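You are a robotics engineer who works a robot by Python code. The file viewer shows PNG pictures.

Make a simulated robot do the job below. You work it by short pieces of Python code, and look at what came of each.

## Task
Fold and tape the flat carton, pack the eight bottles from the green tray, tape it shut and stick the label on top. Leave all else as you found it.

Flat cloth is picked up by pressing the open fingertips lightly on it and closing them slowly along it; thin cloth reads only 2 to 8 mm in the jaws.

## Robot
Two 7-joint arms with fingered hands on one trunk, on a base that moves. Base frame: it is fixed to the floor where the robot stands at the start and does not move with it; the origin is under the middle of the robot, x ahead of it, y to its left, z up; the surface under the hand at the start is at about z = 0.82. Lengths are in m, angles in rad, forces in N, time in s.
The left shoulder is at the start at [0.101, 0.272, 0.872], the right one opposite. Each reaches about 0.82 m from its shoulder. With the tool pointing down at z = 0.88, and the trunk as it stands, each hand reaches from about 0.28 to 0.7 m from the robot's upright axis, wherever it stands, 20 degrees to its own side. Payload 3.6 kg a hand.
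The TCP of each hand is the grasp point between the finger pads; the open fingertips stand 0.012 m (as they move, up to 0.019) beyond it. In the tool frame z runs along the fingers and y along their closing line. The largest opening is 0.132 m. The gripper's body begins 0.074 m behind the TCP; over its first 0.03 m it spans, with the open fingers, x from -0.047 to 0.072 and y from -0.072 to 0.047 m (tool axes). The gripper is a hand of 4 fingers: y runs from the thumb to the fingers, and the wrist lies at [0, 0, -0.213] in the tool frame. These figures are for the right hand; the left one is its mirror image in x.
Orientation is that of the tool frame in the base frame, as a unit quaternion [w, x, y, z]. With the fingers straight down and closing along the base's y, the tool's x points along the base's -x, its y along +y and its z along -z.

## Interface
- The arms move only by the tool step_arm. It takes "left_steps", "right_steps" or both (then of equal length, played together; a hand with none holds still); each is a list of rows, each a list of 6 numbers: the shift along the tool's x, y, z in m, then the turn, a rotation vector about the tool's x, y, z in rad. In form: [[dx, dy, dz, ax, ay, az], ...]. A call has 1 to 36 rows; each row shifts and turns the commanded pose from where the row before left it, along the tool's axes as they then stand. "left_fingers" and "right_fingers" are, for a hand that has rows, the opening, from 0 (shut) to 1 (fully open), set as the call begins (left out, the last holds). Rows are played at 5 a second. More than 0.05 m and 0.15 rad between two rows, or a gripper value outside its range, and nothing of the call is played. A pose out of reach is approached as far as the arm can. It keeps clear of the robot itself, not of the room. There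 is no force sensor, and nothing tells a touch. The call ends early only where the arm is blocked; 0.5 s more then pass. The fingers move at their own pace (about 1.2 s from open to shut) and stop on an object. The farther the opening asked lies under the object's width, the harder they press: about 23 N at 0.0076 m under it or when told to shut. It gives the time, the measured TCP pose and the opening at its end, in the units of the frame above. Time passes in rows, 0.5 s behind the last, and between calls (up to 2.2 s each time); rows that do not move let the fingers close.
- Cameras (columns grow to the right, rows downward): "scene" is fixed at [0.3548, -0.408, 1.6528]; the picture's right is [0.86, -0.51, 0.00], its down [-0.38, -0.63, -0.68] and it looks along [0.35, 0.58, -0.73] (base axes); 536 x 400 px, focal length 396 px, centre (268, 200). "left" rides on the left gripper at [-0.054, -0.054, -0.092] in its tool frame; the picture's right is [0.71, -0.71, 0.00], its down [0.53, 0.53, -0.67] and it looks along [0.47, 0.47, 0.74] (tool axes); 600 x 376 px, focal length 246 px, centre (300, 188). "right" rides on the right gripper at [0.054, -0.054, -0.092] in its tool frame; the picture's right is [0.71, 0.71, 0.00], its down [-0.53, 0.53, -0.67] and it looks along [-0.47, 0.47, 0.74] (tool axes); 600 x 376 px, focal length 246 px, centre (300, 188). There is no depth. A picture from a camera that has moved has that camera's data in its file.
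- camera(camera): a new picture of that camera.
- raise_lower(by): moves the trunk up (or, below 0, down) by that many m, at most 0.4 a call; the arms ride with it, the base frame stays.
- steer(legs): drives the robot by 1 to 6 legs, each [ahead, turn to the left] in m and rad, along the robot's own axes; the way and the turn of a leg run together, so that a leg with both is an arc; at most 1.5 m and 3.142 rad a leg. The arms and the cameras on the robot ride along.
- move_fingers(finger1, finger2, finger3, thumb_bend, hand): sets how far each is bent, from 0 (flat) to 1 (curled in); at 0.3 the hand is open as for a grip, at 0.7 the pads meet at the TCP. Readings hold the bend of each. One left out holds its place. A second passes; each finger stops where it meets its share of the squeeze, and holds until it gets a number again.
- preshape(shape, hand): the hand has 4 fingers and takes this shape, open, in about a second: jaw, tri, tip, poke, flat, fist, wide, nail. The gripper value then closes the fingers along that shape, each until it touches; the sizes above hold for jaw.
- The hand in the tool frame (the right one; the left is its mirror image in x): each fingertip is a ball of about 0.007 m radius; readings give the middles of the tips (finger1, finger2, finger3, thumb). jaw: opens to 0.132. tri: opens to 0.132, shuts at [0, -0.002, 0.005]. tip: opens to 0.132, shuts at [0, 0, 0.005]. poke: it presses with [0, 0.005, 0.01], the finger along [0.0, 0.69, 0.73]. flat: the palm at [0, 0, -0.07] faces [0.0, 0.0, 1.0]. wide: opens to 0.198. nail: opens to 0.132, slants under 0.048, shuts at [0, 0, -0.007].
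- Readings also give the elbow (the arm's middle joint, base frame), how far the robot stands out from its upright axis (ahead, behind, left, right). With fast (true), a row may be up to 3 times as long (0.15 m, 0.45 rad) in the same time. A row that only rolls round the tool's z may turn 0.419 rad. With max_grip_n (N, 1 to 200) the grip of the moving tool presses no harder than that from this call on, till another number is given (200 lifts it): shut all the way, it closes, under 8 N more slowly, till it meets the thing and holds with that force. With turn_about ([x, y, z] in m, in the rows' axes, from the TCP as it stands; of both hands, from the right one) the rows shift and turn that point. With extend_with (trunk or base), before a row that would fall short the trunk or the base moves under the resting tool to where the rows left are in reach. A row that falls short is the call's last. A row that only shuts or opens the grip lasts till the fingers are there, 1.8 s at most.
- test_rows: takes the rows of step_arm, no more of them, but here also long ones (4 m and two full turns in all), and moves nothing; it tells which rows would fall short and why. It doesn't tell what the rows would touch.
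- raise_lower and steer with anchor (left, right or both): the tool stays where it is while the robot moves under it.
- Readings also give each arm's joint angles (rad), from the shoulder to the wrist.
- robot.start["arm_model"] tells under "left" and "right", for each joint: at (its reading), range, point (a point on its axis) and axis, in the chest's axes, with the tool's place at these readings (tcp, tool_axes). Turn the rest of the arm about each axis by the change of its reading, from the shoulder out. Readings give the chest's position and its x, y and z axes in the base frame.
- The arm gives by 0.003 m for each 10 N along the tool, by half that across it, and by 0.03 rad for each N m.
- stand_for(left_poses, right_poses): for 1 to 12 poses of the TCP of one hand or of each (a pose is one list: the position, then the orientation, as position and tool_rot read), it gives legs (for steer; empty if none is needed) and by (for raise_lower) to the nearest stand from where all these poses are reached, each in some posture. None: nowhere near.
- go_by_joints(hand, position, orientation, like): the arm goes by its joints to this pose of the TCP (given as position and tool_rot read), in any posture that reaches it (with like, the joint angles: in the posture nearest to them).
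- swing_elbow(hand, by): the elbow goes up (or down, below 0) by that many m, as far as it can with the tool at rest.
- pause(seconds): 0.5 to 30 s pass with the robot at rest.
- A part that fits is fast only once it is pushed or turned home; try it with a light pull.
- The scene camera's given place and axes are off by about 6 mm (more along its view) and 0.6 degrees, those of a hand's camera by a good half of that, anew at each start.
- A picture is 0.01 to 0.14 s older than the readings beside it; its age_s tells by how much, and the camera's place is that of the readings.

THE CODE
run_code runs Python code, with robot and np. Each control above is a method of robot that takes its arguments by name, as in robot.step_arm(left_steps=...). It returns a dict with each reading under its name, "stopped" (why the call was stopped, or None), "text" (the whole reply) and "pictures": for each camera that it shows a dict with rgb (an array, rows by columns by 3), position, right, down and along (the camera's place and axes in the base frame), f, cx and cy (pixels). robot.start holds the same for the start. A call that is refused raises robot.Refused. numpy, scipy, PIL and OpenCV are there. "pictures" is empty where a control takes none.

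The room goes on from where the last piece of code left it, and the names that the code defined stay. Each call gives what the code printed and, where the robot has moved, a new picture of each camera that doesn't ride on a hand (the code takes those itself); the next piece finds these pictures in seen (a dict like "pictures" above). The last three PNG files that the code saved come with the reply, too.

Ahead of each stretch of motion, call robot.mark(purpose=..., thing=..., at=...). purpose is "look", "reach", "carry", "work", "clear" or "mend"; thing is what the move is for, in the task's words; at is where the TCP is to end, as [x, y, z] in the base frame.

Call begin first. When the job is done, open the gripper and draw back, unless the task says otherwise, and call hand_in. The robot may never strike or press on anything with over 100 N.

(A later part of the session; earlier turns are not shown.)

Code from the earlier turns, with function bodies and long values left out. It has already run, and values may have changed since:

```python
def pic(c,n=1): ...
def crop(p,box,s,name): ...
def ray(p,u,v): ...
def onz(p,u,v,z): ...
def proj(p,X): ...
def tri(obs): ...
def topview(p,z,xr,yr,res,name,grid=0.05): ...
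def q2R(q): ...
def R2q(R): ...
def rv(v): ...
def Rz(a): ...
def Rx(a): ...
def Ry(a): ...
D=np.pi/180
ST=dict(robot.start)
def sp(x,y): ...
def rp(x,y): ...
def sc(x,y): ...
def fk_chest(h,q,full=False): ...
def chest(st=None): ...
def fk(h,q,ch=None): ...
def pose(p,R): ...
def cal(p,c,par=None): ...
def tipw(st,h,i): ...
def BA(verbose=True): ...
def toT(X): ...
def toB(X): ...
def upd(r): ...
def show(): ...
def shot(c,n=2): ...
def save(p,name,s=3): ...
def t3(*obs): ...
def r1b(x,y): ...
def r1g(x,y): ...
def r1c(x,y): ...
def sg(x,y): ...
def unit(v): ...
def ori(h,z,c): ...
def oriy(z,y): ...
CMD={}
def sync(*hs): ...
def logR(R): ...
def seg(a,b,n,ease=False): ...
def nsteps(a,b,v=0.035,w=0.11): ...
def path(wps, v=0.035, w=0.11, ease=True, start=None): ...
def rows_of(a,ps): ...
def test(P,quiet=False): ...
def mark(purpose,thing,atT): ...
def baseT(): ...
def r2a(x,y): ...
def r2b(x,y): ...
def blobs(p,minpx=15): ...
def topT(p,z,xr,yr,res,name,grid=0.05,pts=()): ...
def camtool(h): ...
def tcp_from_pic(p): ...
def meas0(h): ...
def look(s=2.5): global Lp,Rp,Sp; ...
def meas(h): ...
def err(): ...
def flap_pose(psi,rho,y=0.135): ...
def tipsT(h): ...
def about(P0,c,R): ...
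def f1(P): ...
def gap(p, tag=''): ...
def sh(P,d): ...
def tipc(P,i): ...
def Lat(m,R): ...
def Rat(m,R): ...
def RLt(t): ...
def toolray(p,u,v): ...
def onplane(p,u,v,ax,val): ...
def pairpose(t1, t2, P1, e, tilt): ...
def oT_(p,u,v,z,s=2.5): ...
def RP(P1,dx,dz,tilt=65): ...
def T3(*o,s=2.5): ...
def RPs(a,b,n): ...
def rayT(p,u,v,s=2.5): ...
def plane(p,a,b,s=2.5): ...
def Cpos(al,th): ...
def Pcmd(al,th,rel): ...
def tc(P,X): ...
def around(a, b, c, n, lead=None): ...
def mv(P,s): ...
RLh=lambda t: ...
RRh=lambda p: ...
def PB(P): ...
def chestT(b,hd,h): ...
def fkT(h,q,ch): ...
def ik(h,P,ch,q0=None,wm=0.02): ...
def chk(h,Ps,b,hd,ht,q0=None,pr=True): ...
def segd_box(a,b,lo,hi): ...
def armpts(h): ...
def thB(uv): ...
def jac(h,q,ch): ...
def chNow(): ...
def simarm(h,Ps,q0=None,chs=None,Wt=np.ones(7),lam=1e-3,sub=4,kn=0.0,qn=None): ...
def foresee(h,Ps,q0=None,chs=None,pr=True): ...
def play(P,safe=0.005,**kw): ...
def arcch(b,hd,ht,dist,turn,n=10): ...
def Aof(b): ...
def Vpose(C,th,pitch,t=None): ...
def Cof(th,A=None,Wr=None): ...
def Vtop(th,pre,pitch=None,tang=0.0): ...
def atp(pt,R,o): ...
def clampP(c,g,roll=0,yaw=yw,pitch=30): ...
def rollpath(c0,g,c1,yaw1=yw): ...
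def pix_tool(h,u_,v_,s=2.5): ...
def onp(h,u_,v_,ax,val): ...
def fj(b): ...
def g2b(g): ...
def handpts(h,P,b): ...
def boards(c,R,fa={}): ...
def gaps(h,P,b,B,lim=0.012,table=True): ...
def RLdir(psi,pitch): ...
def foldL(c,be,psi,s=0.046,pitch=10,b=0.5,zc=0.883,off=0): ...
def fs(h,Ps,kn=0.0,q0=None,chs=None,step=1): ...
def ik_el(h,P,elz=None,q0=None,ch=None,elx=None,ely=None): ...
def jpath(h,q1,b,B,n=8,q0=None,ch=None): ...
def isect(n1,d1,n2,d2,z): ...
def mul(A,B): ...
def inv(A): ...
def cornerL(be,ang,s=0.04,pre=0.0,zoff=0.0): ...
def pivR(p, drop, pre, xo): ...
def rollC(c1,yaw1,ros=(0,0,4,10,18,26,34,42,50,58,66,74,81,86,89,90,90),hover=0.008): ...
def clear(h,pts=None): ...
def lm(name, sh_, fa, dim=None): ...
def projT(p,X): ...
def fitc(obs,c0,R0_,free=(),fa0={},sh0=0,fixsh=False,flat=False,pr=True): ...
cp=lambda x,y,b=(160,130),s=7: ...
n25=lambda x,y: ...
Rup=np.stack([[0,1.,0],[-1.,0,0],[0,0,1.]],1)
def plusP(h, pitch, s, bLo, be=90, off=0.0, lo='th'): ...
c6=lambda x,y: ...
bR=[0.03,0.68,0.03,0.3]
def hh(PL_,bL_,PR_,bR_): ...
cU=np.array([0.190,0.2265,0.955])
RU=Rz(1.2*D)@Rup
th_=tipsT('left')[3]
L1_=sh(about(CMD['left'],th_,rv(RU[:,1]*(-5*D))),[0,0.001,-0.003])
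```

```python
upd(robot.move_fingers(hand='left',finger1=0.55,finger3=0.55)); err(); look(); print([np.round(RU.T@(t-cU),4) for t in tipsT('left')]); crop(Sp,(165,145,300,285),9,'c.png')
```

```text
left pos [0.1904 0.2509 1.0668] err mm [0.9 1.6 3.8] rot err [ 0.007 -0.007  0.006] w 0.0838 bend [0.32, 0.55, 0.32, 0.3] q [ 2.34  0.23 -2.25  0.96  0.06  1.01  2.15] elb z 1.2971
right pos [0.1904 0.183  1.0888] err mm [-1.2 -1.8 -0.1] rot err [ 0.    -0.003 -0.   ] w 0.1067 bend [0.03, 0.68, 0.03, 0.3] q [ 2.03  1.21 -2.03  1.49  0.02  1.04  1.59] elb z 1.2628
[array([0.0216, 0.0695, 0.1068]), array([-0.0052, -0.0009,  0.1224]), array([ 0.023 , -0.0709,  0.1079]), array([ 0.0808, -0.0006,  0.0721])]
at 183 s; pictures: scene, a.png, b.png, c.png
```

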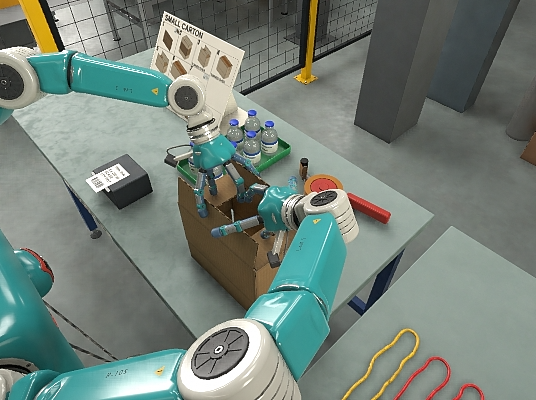

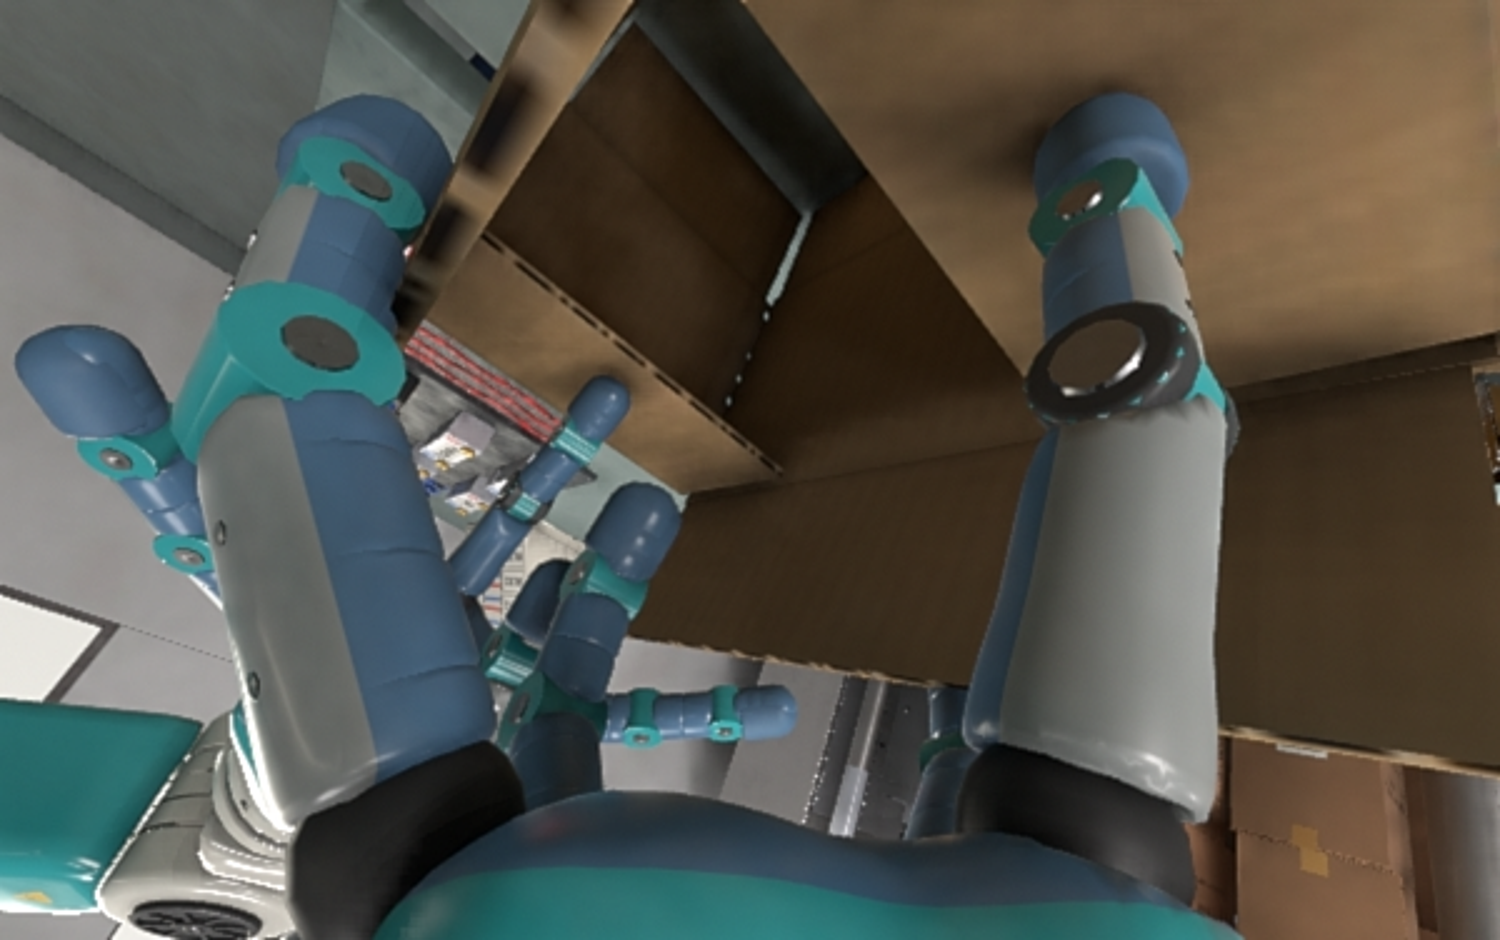

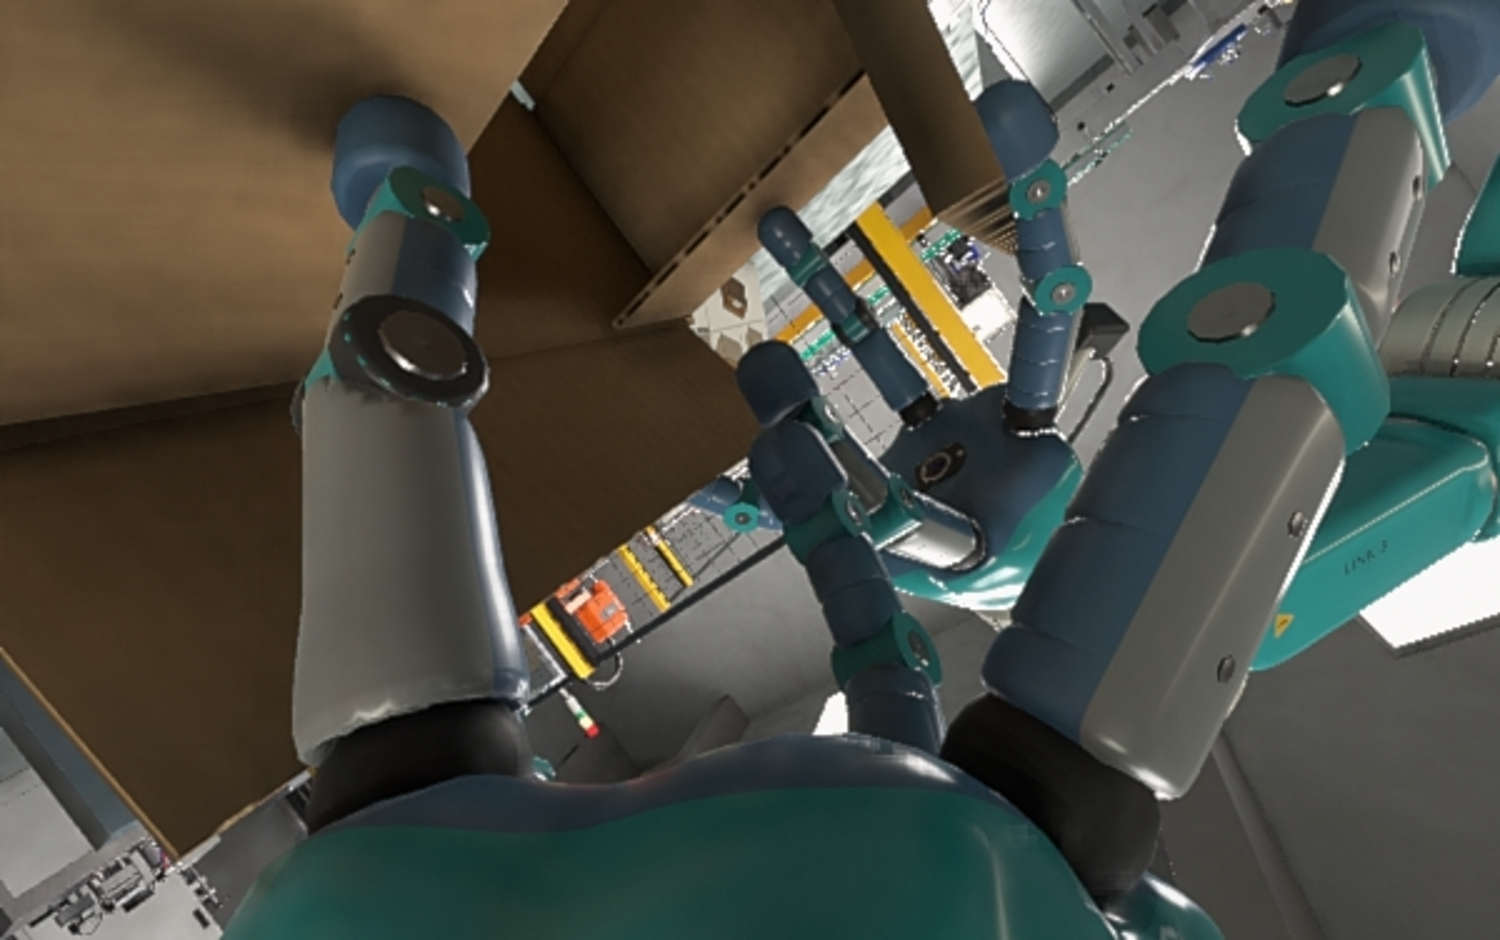

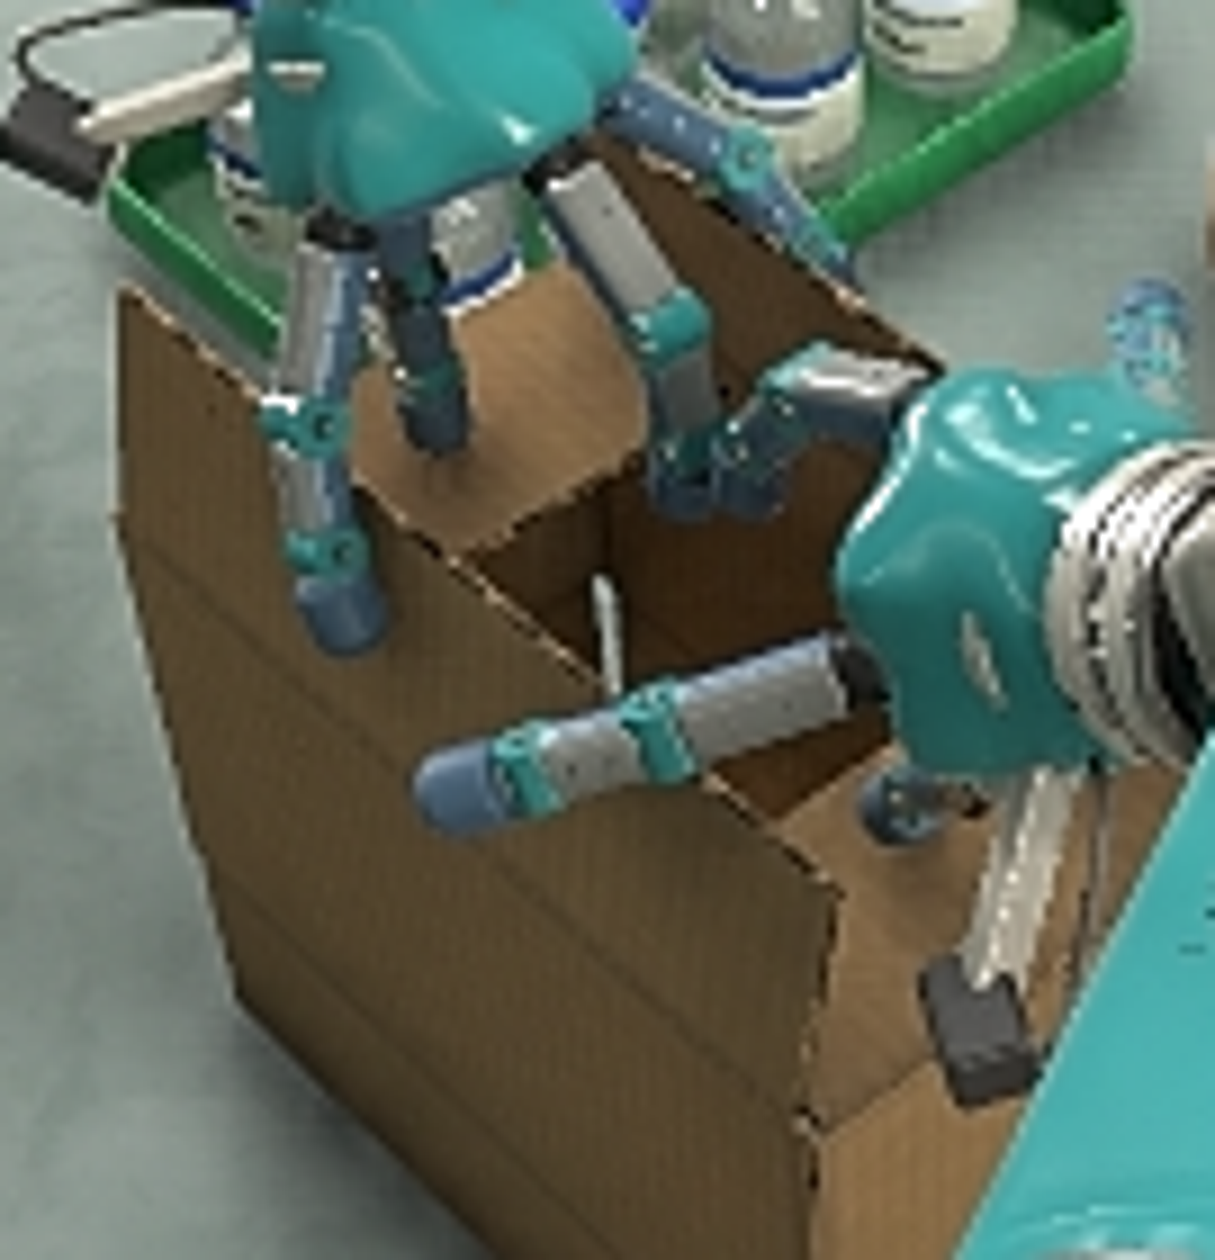

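```python
R1_=sh(CMD['right'],[0,-0.012,0.0005])
L1_=sh(CMD['left'],[0,0.002,-0.009])
print(hh(L1_,0.46,R1_,bR))
mark('work','long flaps of the carton',L1_[0])
play({'right':seg(CMD['right'],R1_,2,True)})
play({'left':seg(CMD['left'],L1_,3,True)+[L1_]},left_fingers=0.58); err(); look(); print([np.round(RU.T@(t-cU),4) for t in tipsT('left')]); crop(Sp,(165,145,300,285),9,'c.png')
```

```text
(np.float64(0.013), 'f2.m', 'f2.tip')
  right elbow z 1.258..1.259 end [-0.07 -0.11  1.26] q [ 2.01  1.22 -2.02  1.47  0.01  1.07  1.59] min|q6| 1.06 margin 0.54 (j3) err 0.000 {}
  left elbow z 1.293..1.294 end [-0.03  0.54  1.29] q [ 2.31  0.23 -2.23  0.98  0.04  0.98  2.15] min|q6| 0.98 margin 0.32 (j3) err 0.000 {}
left pos [0.1896 0.2524 1.059 ] err mm [0.1 1.1 5.1] rot err [-0.    -0.005  0.009] w 0.1052 bend [0.31, 0.47, 0.31, 0.4] q [ 2.34  0.24 -2.25  1.    0.06  0.98  2.15] elb z 1.3005
right pos [0.1909 0.1726 1.0896] err mm [-0.7 -0.2  0.3] rot err [ 0.001 -0.003  0.   ] w 0.1056 bend [0.03, 0.68, 0.03, 0.3] q [ 2.04  1.22 -2.07  1.48  0.04  1.07  1.56] elb z 1.2644
[array([0.0234, 0.0721, 0.0996]), array([-0.0169, -0.0007,  0.1205]), array([ 0.025 , -0.0721,  0.1007]), array([0.0642, 0.001 , 0.0747])]
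at 186 s; pictures: scene, a.png, b.png, c.png
```

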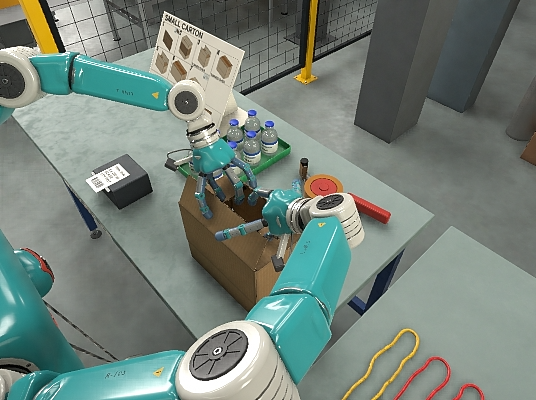

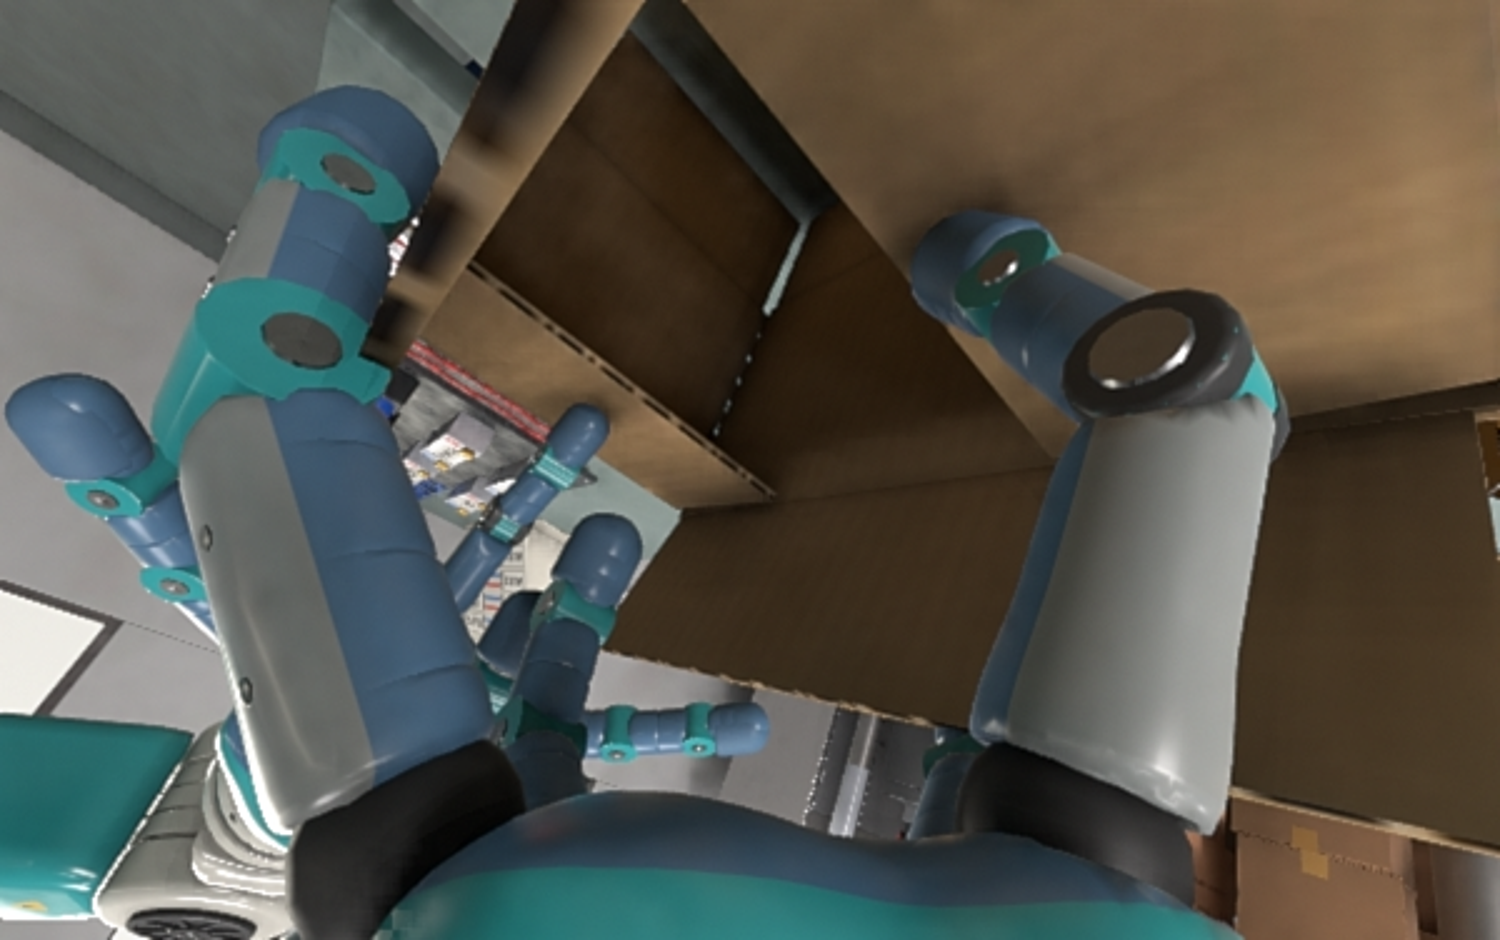

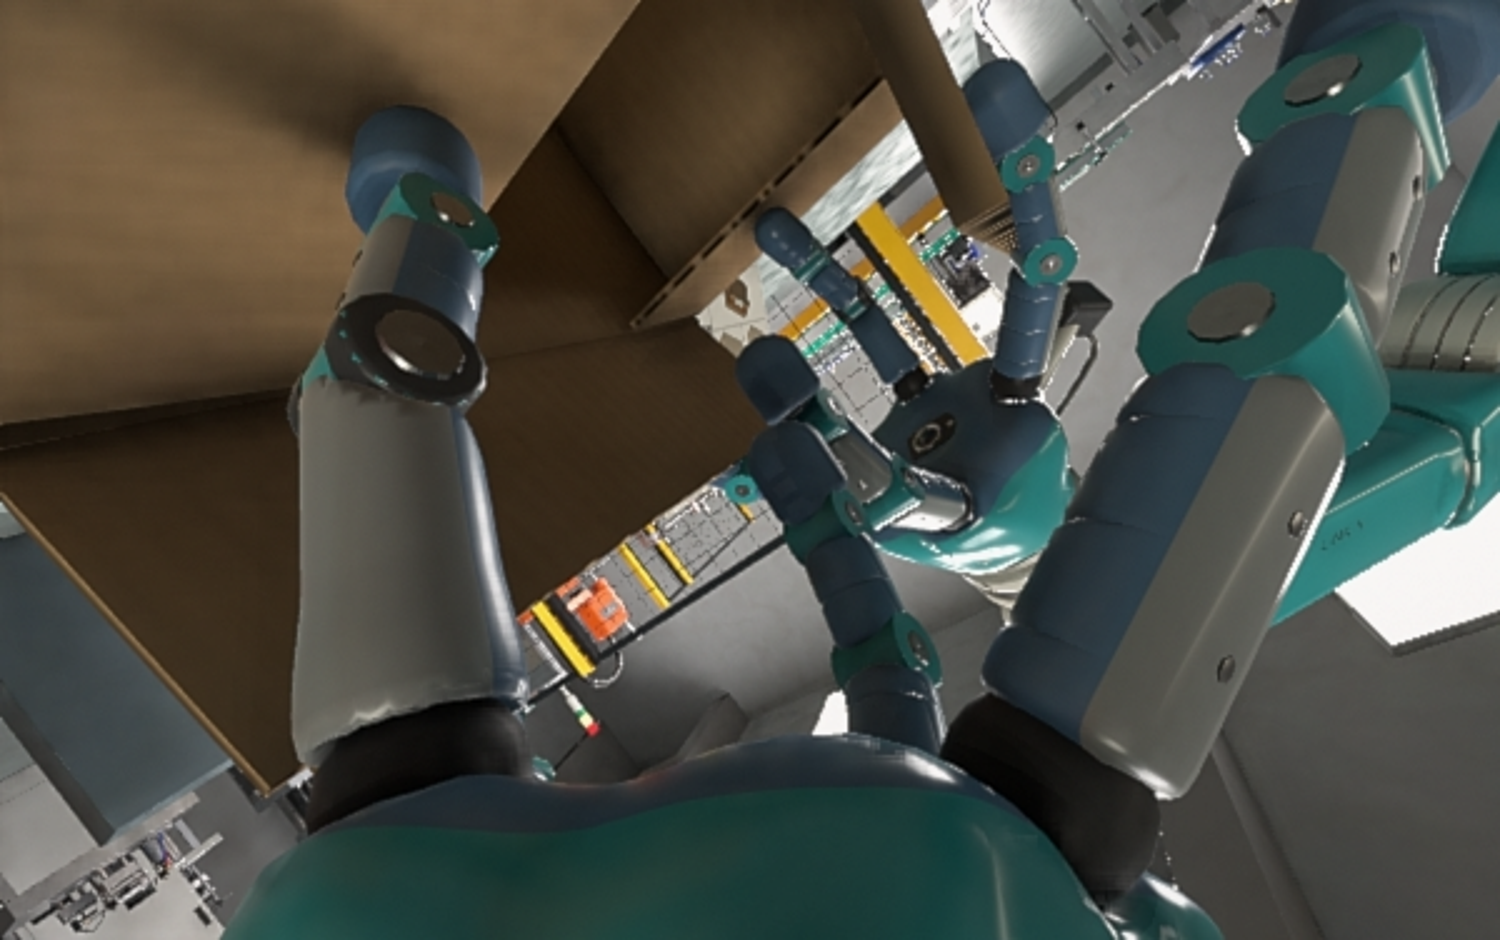

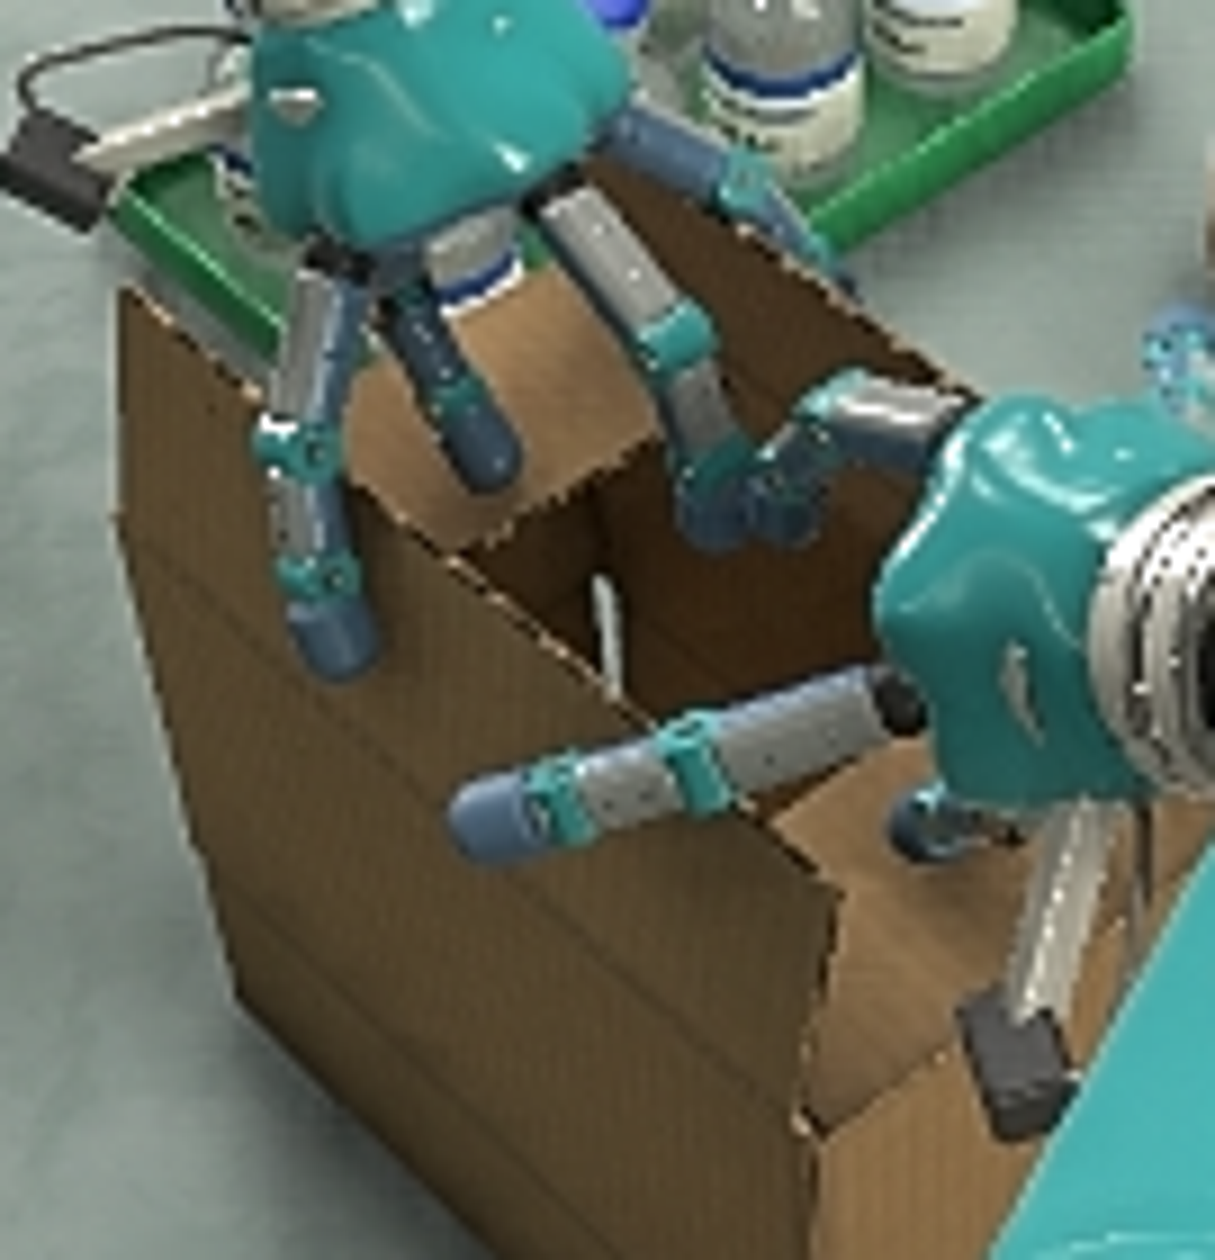

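```python
for a_,b_ in [((200,335),(120,85)),((340,347),(376,184)),((342,345),(378,186)),((320,342),(365,180)),((300,340),(348,173))]:
    m=onp('left',*a_,1,-0.011); d_=onp('left',*b_,1,-0.009); print(m,d_,'prox angle',np.degrees(np.arctan2(-m[0]-0.034,m[2]+0.087)).round(1),'mid link',np.degrees(np.arctan2(-d_[0]+m[0],d_[2]-m[2])).round(1))
c9=lambda x,y: cp(x,y,(165,145),9)
obs=[(Sp,('L',1,1,1),c9(122,290)),(Sp,('L',1,-1,1),c9(838,888)),(Sp,('c',1,-1,1),c9(808,1128)),(Sp,('c',1,1,1),c9(117,520)),(Sp,('c',-1,1,-1),c9(602,578)),(Sp,('L',-1,1,1),c9(236,1000)),
(Lp,('c',1,1,-1),n25(1490,405)),(Lp,('S',1,-1,-1),n25(775,493)),(Lp,('S',1,-1,1),n25(472,265)),(Lp,('c',1,-1,-1),n25(680,510)),(Lp,('L',1,-1,-1),n25(605,650)),(Lp,('c',-1,-1,-1),n25(768,315)),
(Rp,('L',1,-1,-1),n25(262,793)),(Rp,('S',1,1,-1),n25(632,325)),(Rp,('c',1,1,-1),n25(700,318)),(Rp,('L',1,-1,1),n25(960,228))]
c_,R_,s_,fa=fitc(obs,cU,RU,('bX+','bX-','bY+','bY-','tY+'),{'bX+':88,'bX-':92,'bY+':15,'bY-':15})
```

```text
[-0.066  -0.011  -0.0533] [-0.0842 -0.009  -0.0317] prox angle 43.5 mid link 40.1
[-0.0594 -0.011  -0.047 ] [-0.0679 -0.009  -0.0198] prox angle 32.4 mid link 17.4
[-0.0594 -0.011  -0.0466] [-0.0676 -0.009  -0.0199] prox angle 32.2 mid link 17.1
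[-0.0606 -0.011  -0.0477] [-0.0688 -0.009  -0.0205] prox angle 34.1 mid link 16.8
[-0.0617 -0.011  -0.0487] [-0.0702 -0.009  -0.0214] prox angle 35.9 mid link 17.3
c [0.1916 0.2241 0.9552] X [-0.026  1.    -0.015] Z [-0.001  0.015  1.   ] yaw 1.5 shear 3.1 {'bX+': 87.1, 'bX-': 92.3, 'bY+': 11.8, 'bY-': 15.1, 'tY+': -1.7} 
res [[0.2, -0.8], [0.4, -1.0], [1.1, 0.2], [-0.5, -1.7], [1.1, 0.1], [0.1, 0.2], [7.8, -1.9], [0.2, 0.7], [-0.6, -1.5], [-0.1, 2.1], [-2.4, -0.6], [-0.2, 1.0], [-1.5, 0.5], [0.1, -0.1], [-1.0, 0.1], [0.1, -0.2]]
at 186 s; pictures: none, as the robot has not moved
```

```python
cU=np.array([0.191,0.2245,0.955]); RU=Rz(1.4*D)@Rup; CU=(cU,RU)
R1_=sh(CMD['right'],[0.0005,-0.002,-0.021])
Bq=boards(cU,RU,{'bX+':87,'bX-':92,'bY+':12,'bY-':15})
print(gaps('right',CMD['right'],[0.26,0.68,0.26,0.46],Bq,0.02),gaps('right',R1_,[0.26,0.68,0.26,0.46],Bq,0.02),hh(meas('left'),[0.3,0.47,0.3,0.4],R1_,[0.26,0.68,0.26,0.46]))
mark('work','long flaps of the carton',R1_[0])
upd(robot.move_fingers(hand='right',finger1=0.26,finger3=0.26,thumb_bend=0.46)); print(ST['right_bend'])
play({'right':seg(CMD['right'],R1_,3,True)}); print(ST['right_bend'])
upd(robot.move_fingers(hand='right',finger1=0.48,finger3=0.48)); err(); look(); crop(Sp,(165,145,300,285),9,'c.png')
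print([np.round(RU.T@(t-cU),4) for t in tipsT('right')])
```

```text
{'bY+': (8, 'f1.m'), 'bY-': (9, 'f3.m')} {'bY+': (-6, 'f1.p'), 'wX-': (9, 'th.p'), 'bX-': (1, 'th.tip'), 'bY-': (-5, 'f3.p')} (np.float64(0.014), 'f2.tip', 'f2.tip')
[0.26, 0.68, 0.26, 0.32]
  right elbow z 1.252..1.259 end [-0.07 -0.11  1.25] q [ 1.98  1.21 -2.05  1.48  0.03  1.05  1.53] min|q6| 1.05 margin 0.50 (j3) err 0.000 {}
[0.26, 0.68, 0.26, 0.33]
left pos [0.1896 0.2515 1.0584] err mm [0.  0.2 4.4] rot err [-0.007 -0.005  0.006] w 0.0785 bend [0.45, 0.47, 0.45, 0.47] q [ 2.33  0.24 -2.24  1.    0.06  0.97  2.14] elb z 1.2993
right pos [0.1904 0.1704 1.0686] err mm [-1.7 -0.4  0.3] rot err [0.001 0.002 0.   ] w 0.0736 bend [0.42, 0.68, 0.42, 0.33] q [ 2.    1.22 -2.06  1.49  0.04  1.05  1.53] elb z 1.2521
[array([-0.0468,  0.0539,  0.1101]), array([-0.0444,  0.0017,  0.1208]), array([-0.0475, -0.0497,  0.1097]), array([-0.0881,  0.0025,  0.0496])]
at 190 s; pictures: scene, a.png, b.png, c.png
```

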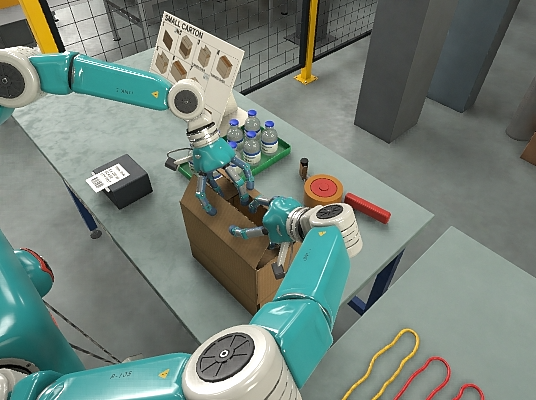

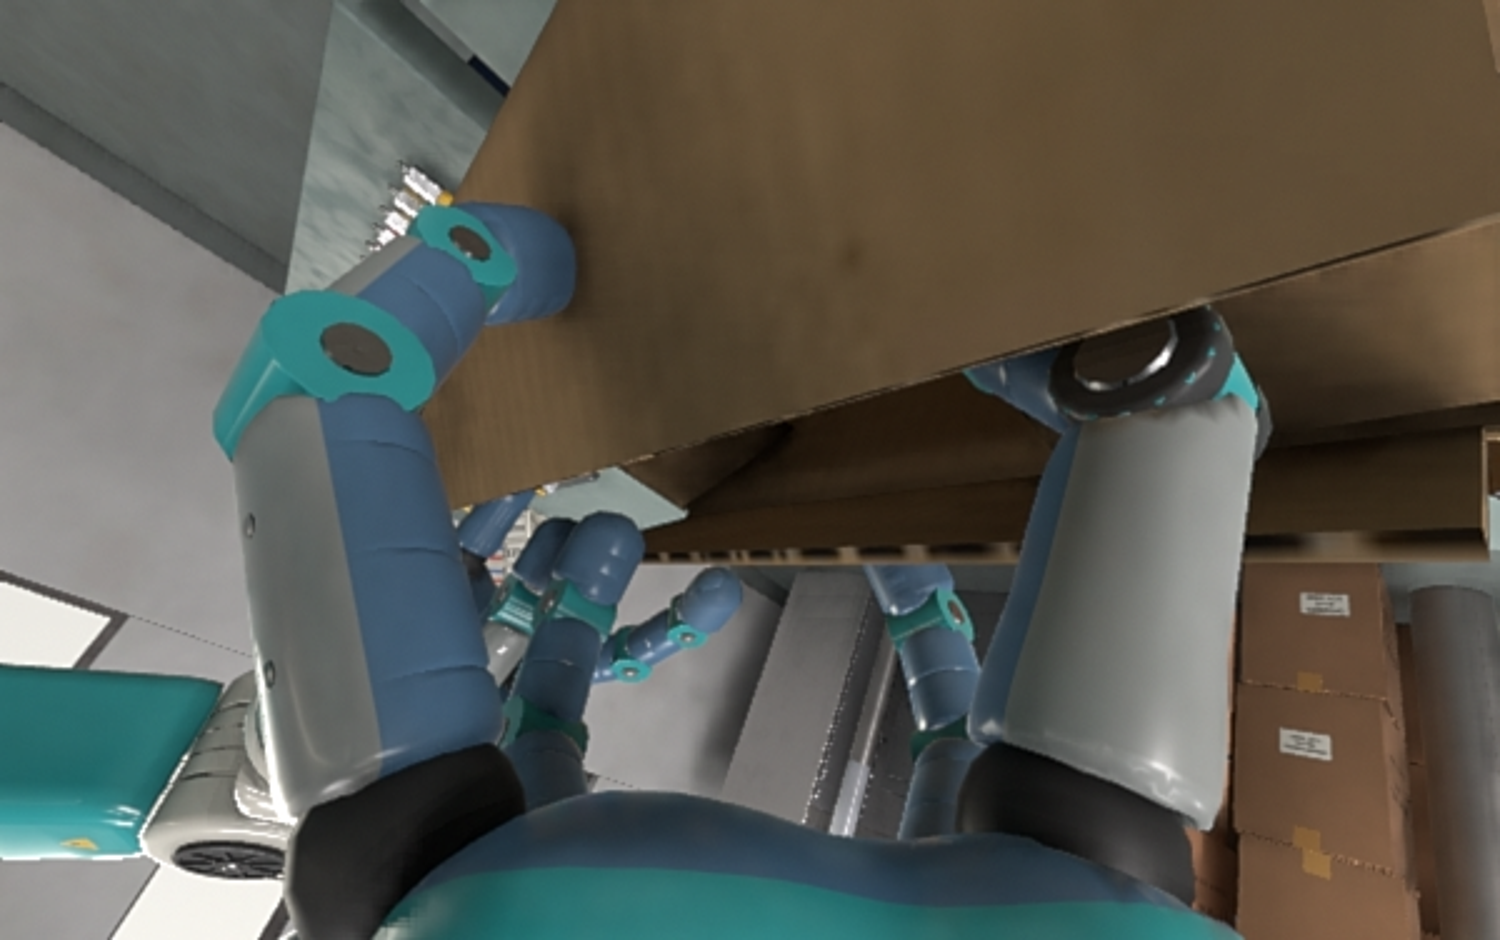

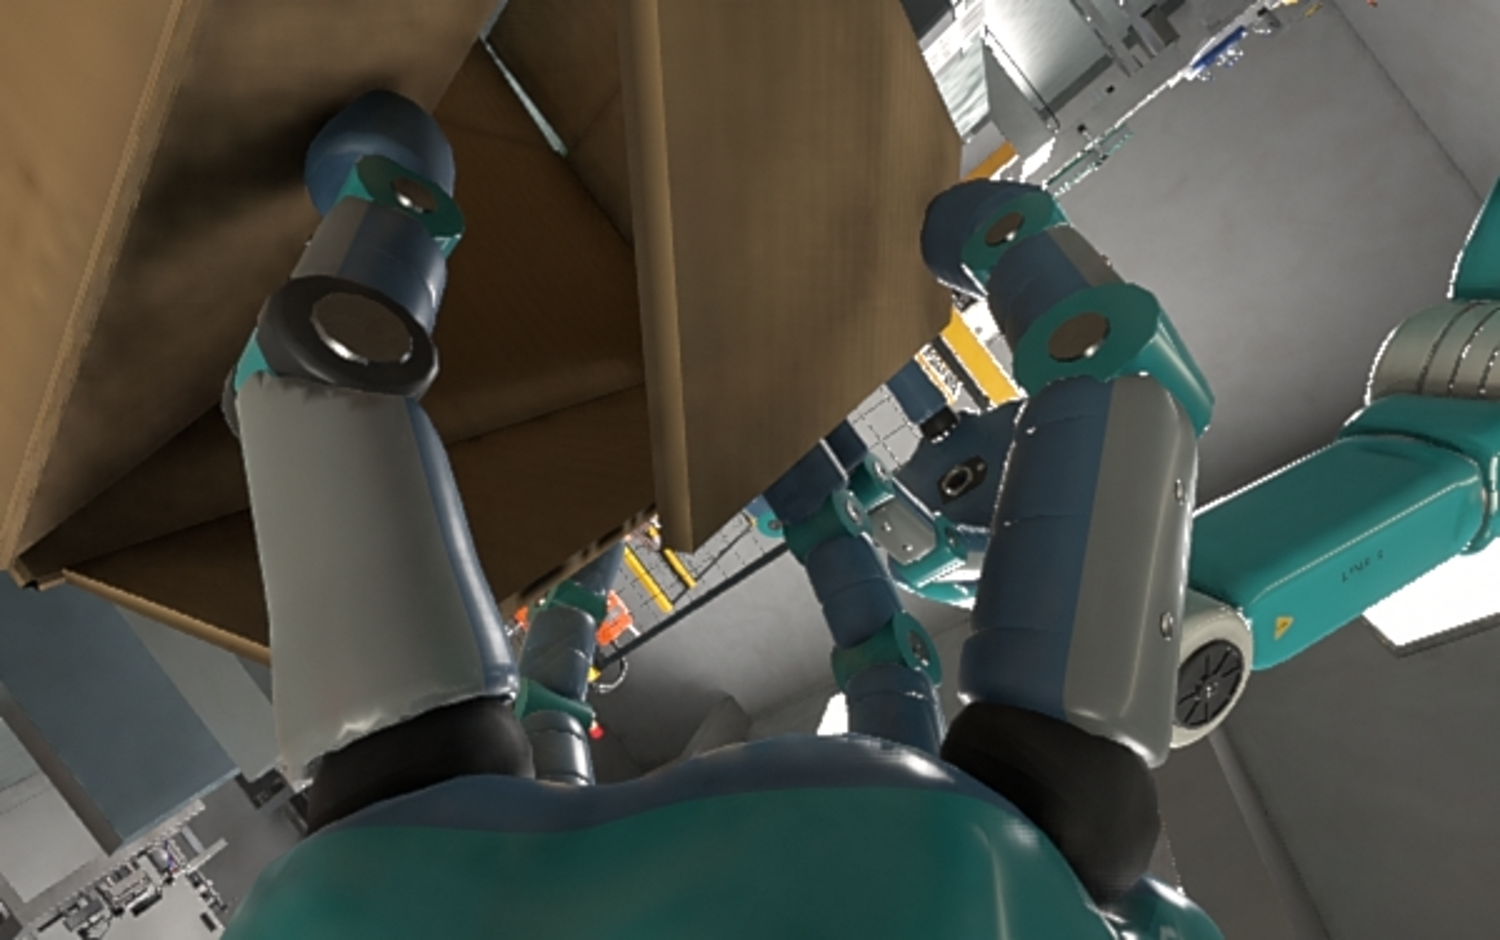

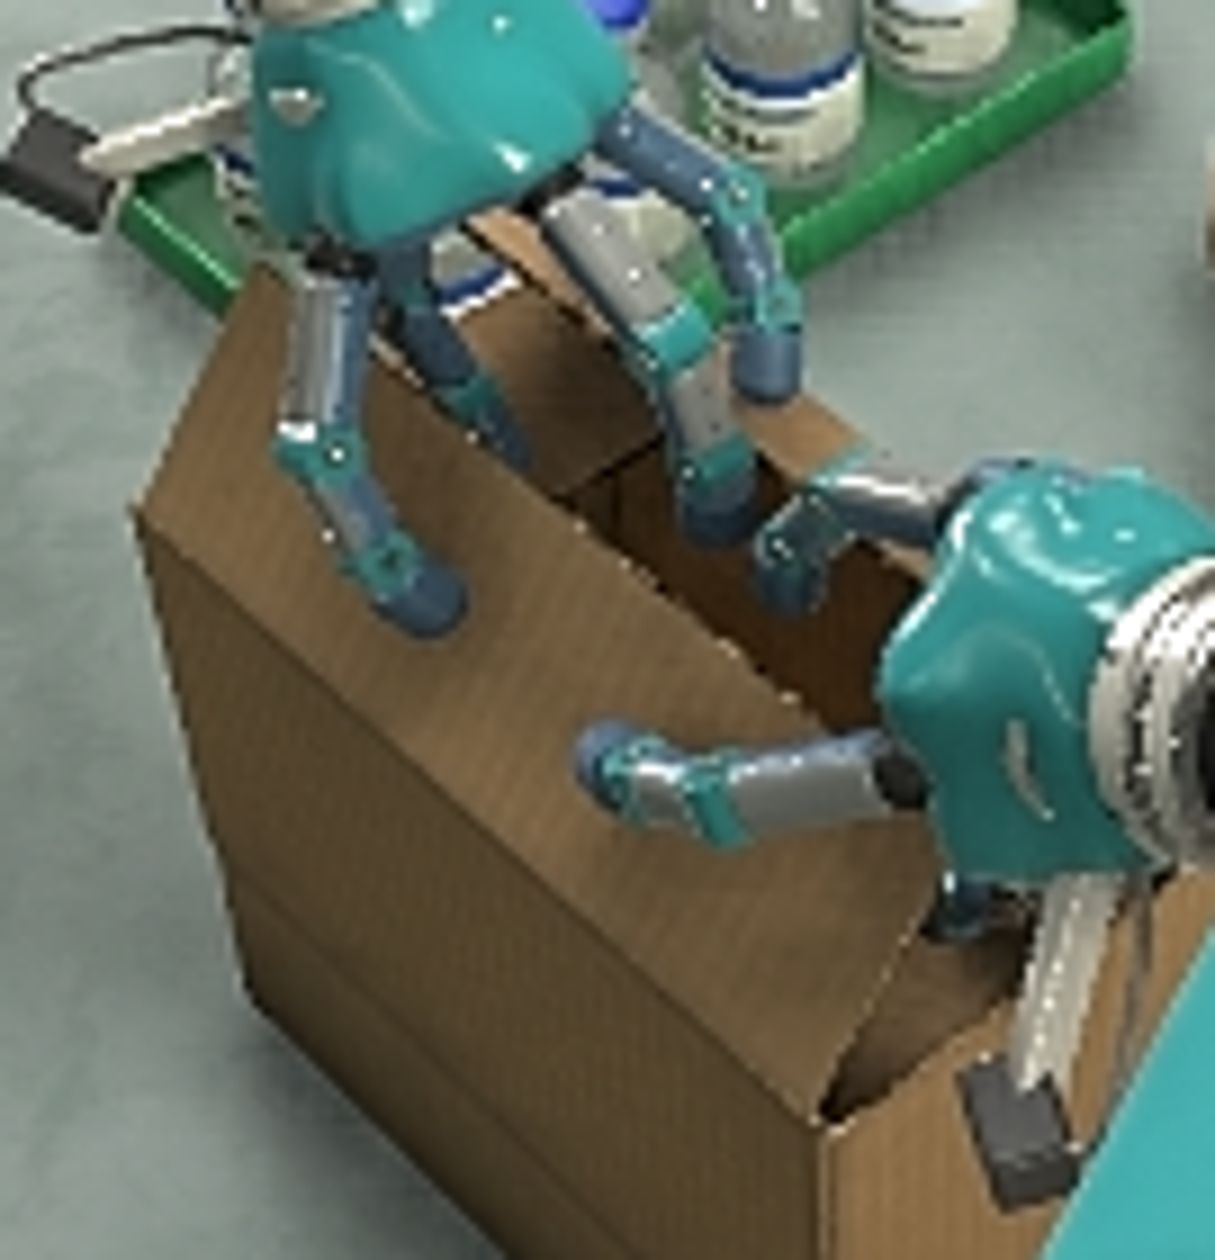

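```python
Bq=boards(cU,RU,{'bX+':85,'bX-':120,'bY+':48,'bY-':48})
R1_=sh(CMD['right'],[0,-0.008,0.022]); R2_=sh(CMD['right'],[0,-0.06,0.05])
P=path({'right':[R1_,R2_]},v=0.02,ease=False)
for p_ in P['right']: print(np.round(p_[0],3),{k:v for k,v in gaps('right',p_,[0.48,0.68,0.48,0.33],Bq,0.01).items() if k!='bX-'})
mark('clear','short flaps of the carton',R2_[0])
play(P)
upd(robot.move_fingers(hand='left',thumb_bend=0.82,finger1=0.5,finger3=0.5)); err(); look(); crop(Sp,(165,145,300,285),9,'c.png'); print(ST['left_fingertips'])
```

```text
[0.192 0.167 1.079] {'bY+': (10, 'th.p')}
[0.192 0.163 1.09 ] {'bY+': (9, 'th.p')}
[0.192 0.145 1.1  ] {}
[0.192 0.128 1.109] {}
[0.192 0.111 1.118] {}
  right elbow z 1.257..1.260 end [-0.09 -0.12  1.26] q [ 2.03  1.29 -2.04  1.34 -0.01  1.27  1.58] min|q6| 1.07 margin 0.51 (j3) err 0.000 {}
left pos [0.1891 0.2519 1.0582] err mm [-0.5  0.6  4.2] rot err [-0.006 -0.002  0.005] w 0.0321 bend [0.46, 0.47, 0.47, 0.71] q [ 2.33  0.24 -2.24  1.    0.06  0.97  2.14] elb z 1.2993
right pos [0.191  0.1102 1.1167] err mm [-1.1 -0.5 -1.7] rot err [ 0.002 -0.002 -0.001] w 0.0735 bend [0.48, 0.68, 0.48, 0.35] q [ 2.04  1.3  -2.06  1.35  0.    1.26  1.57] elb z 1.2617
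[[-0.0471, 0.0001, 0.0044], [0.0005, 0.0453, 0.005], [0.0446, 0.0, 0.0056], [-0.0009, 0.0023, -0.003]]
at 194 s; pictures: scene, a.png, b.png, c.png
```

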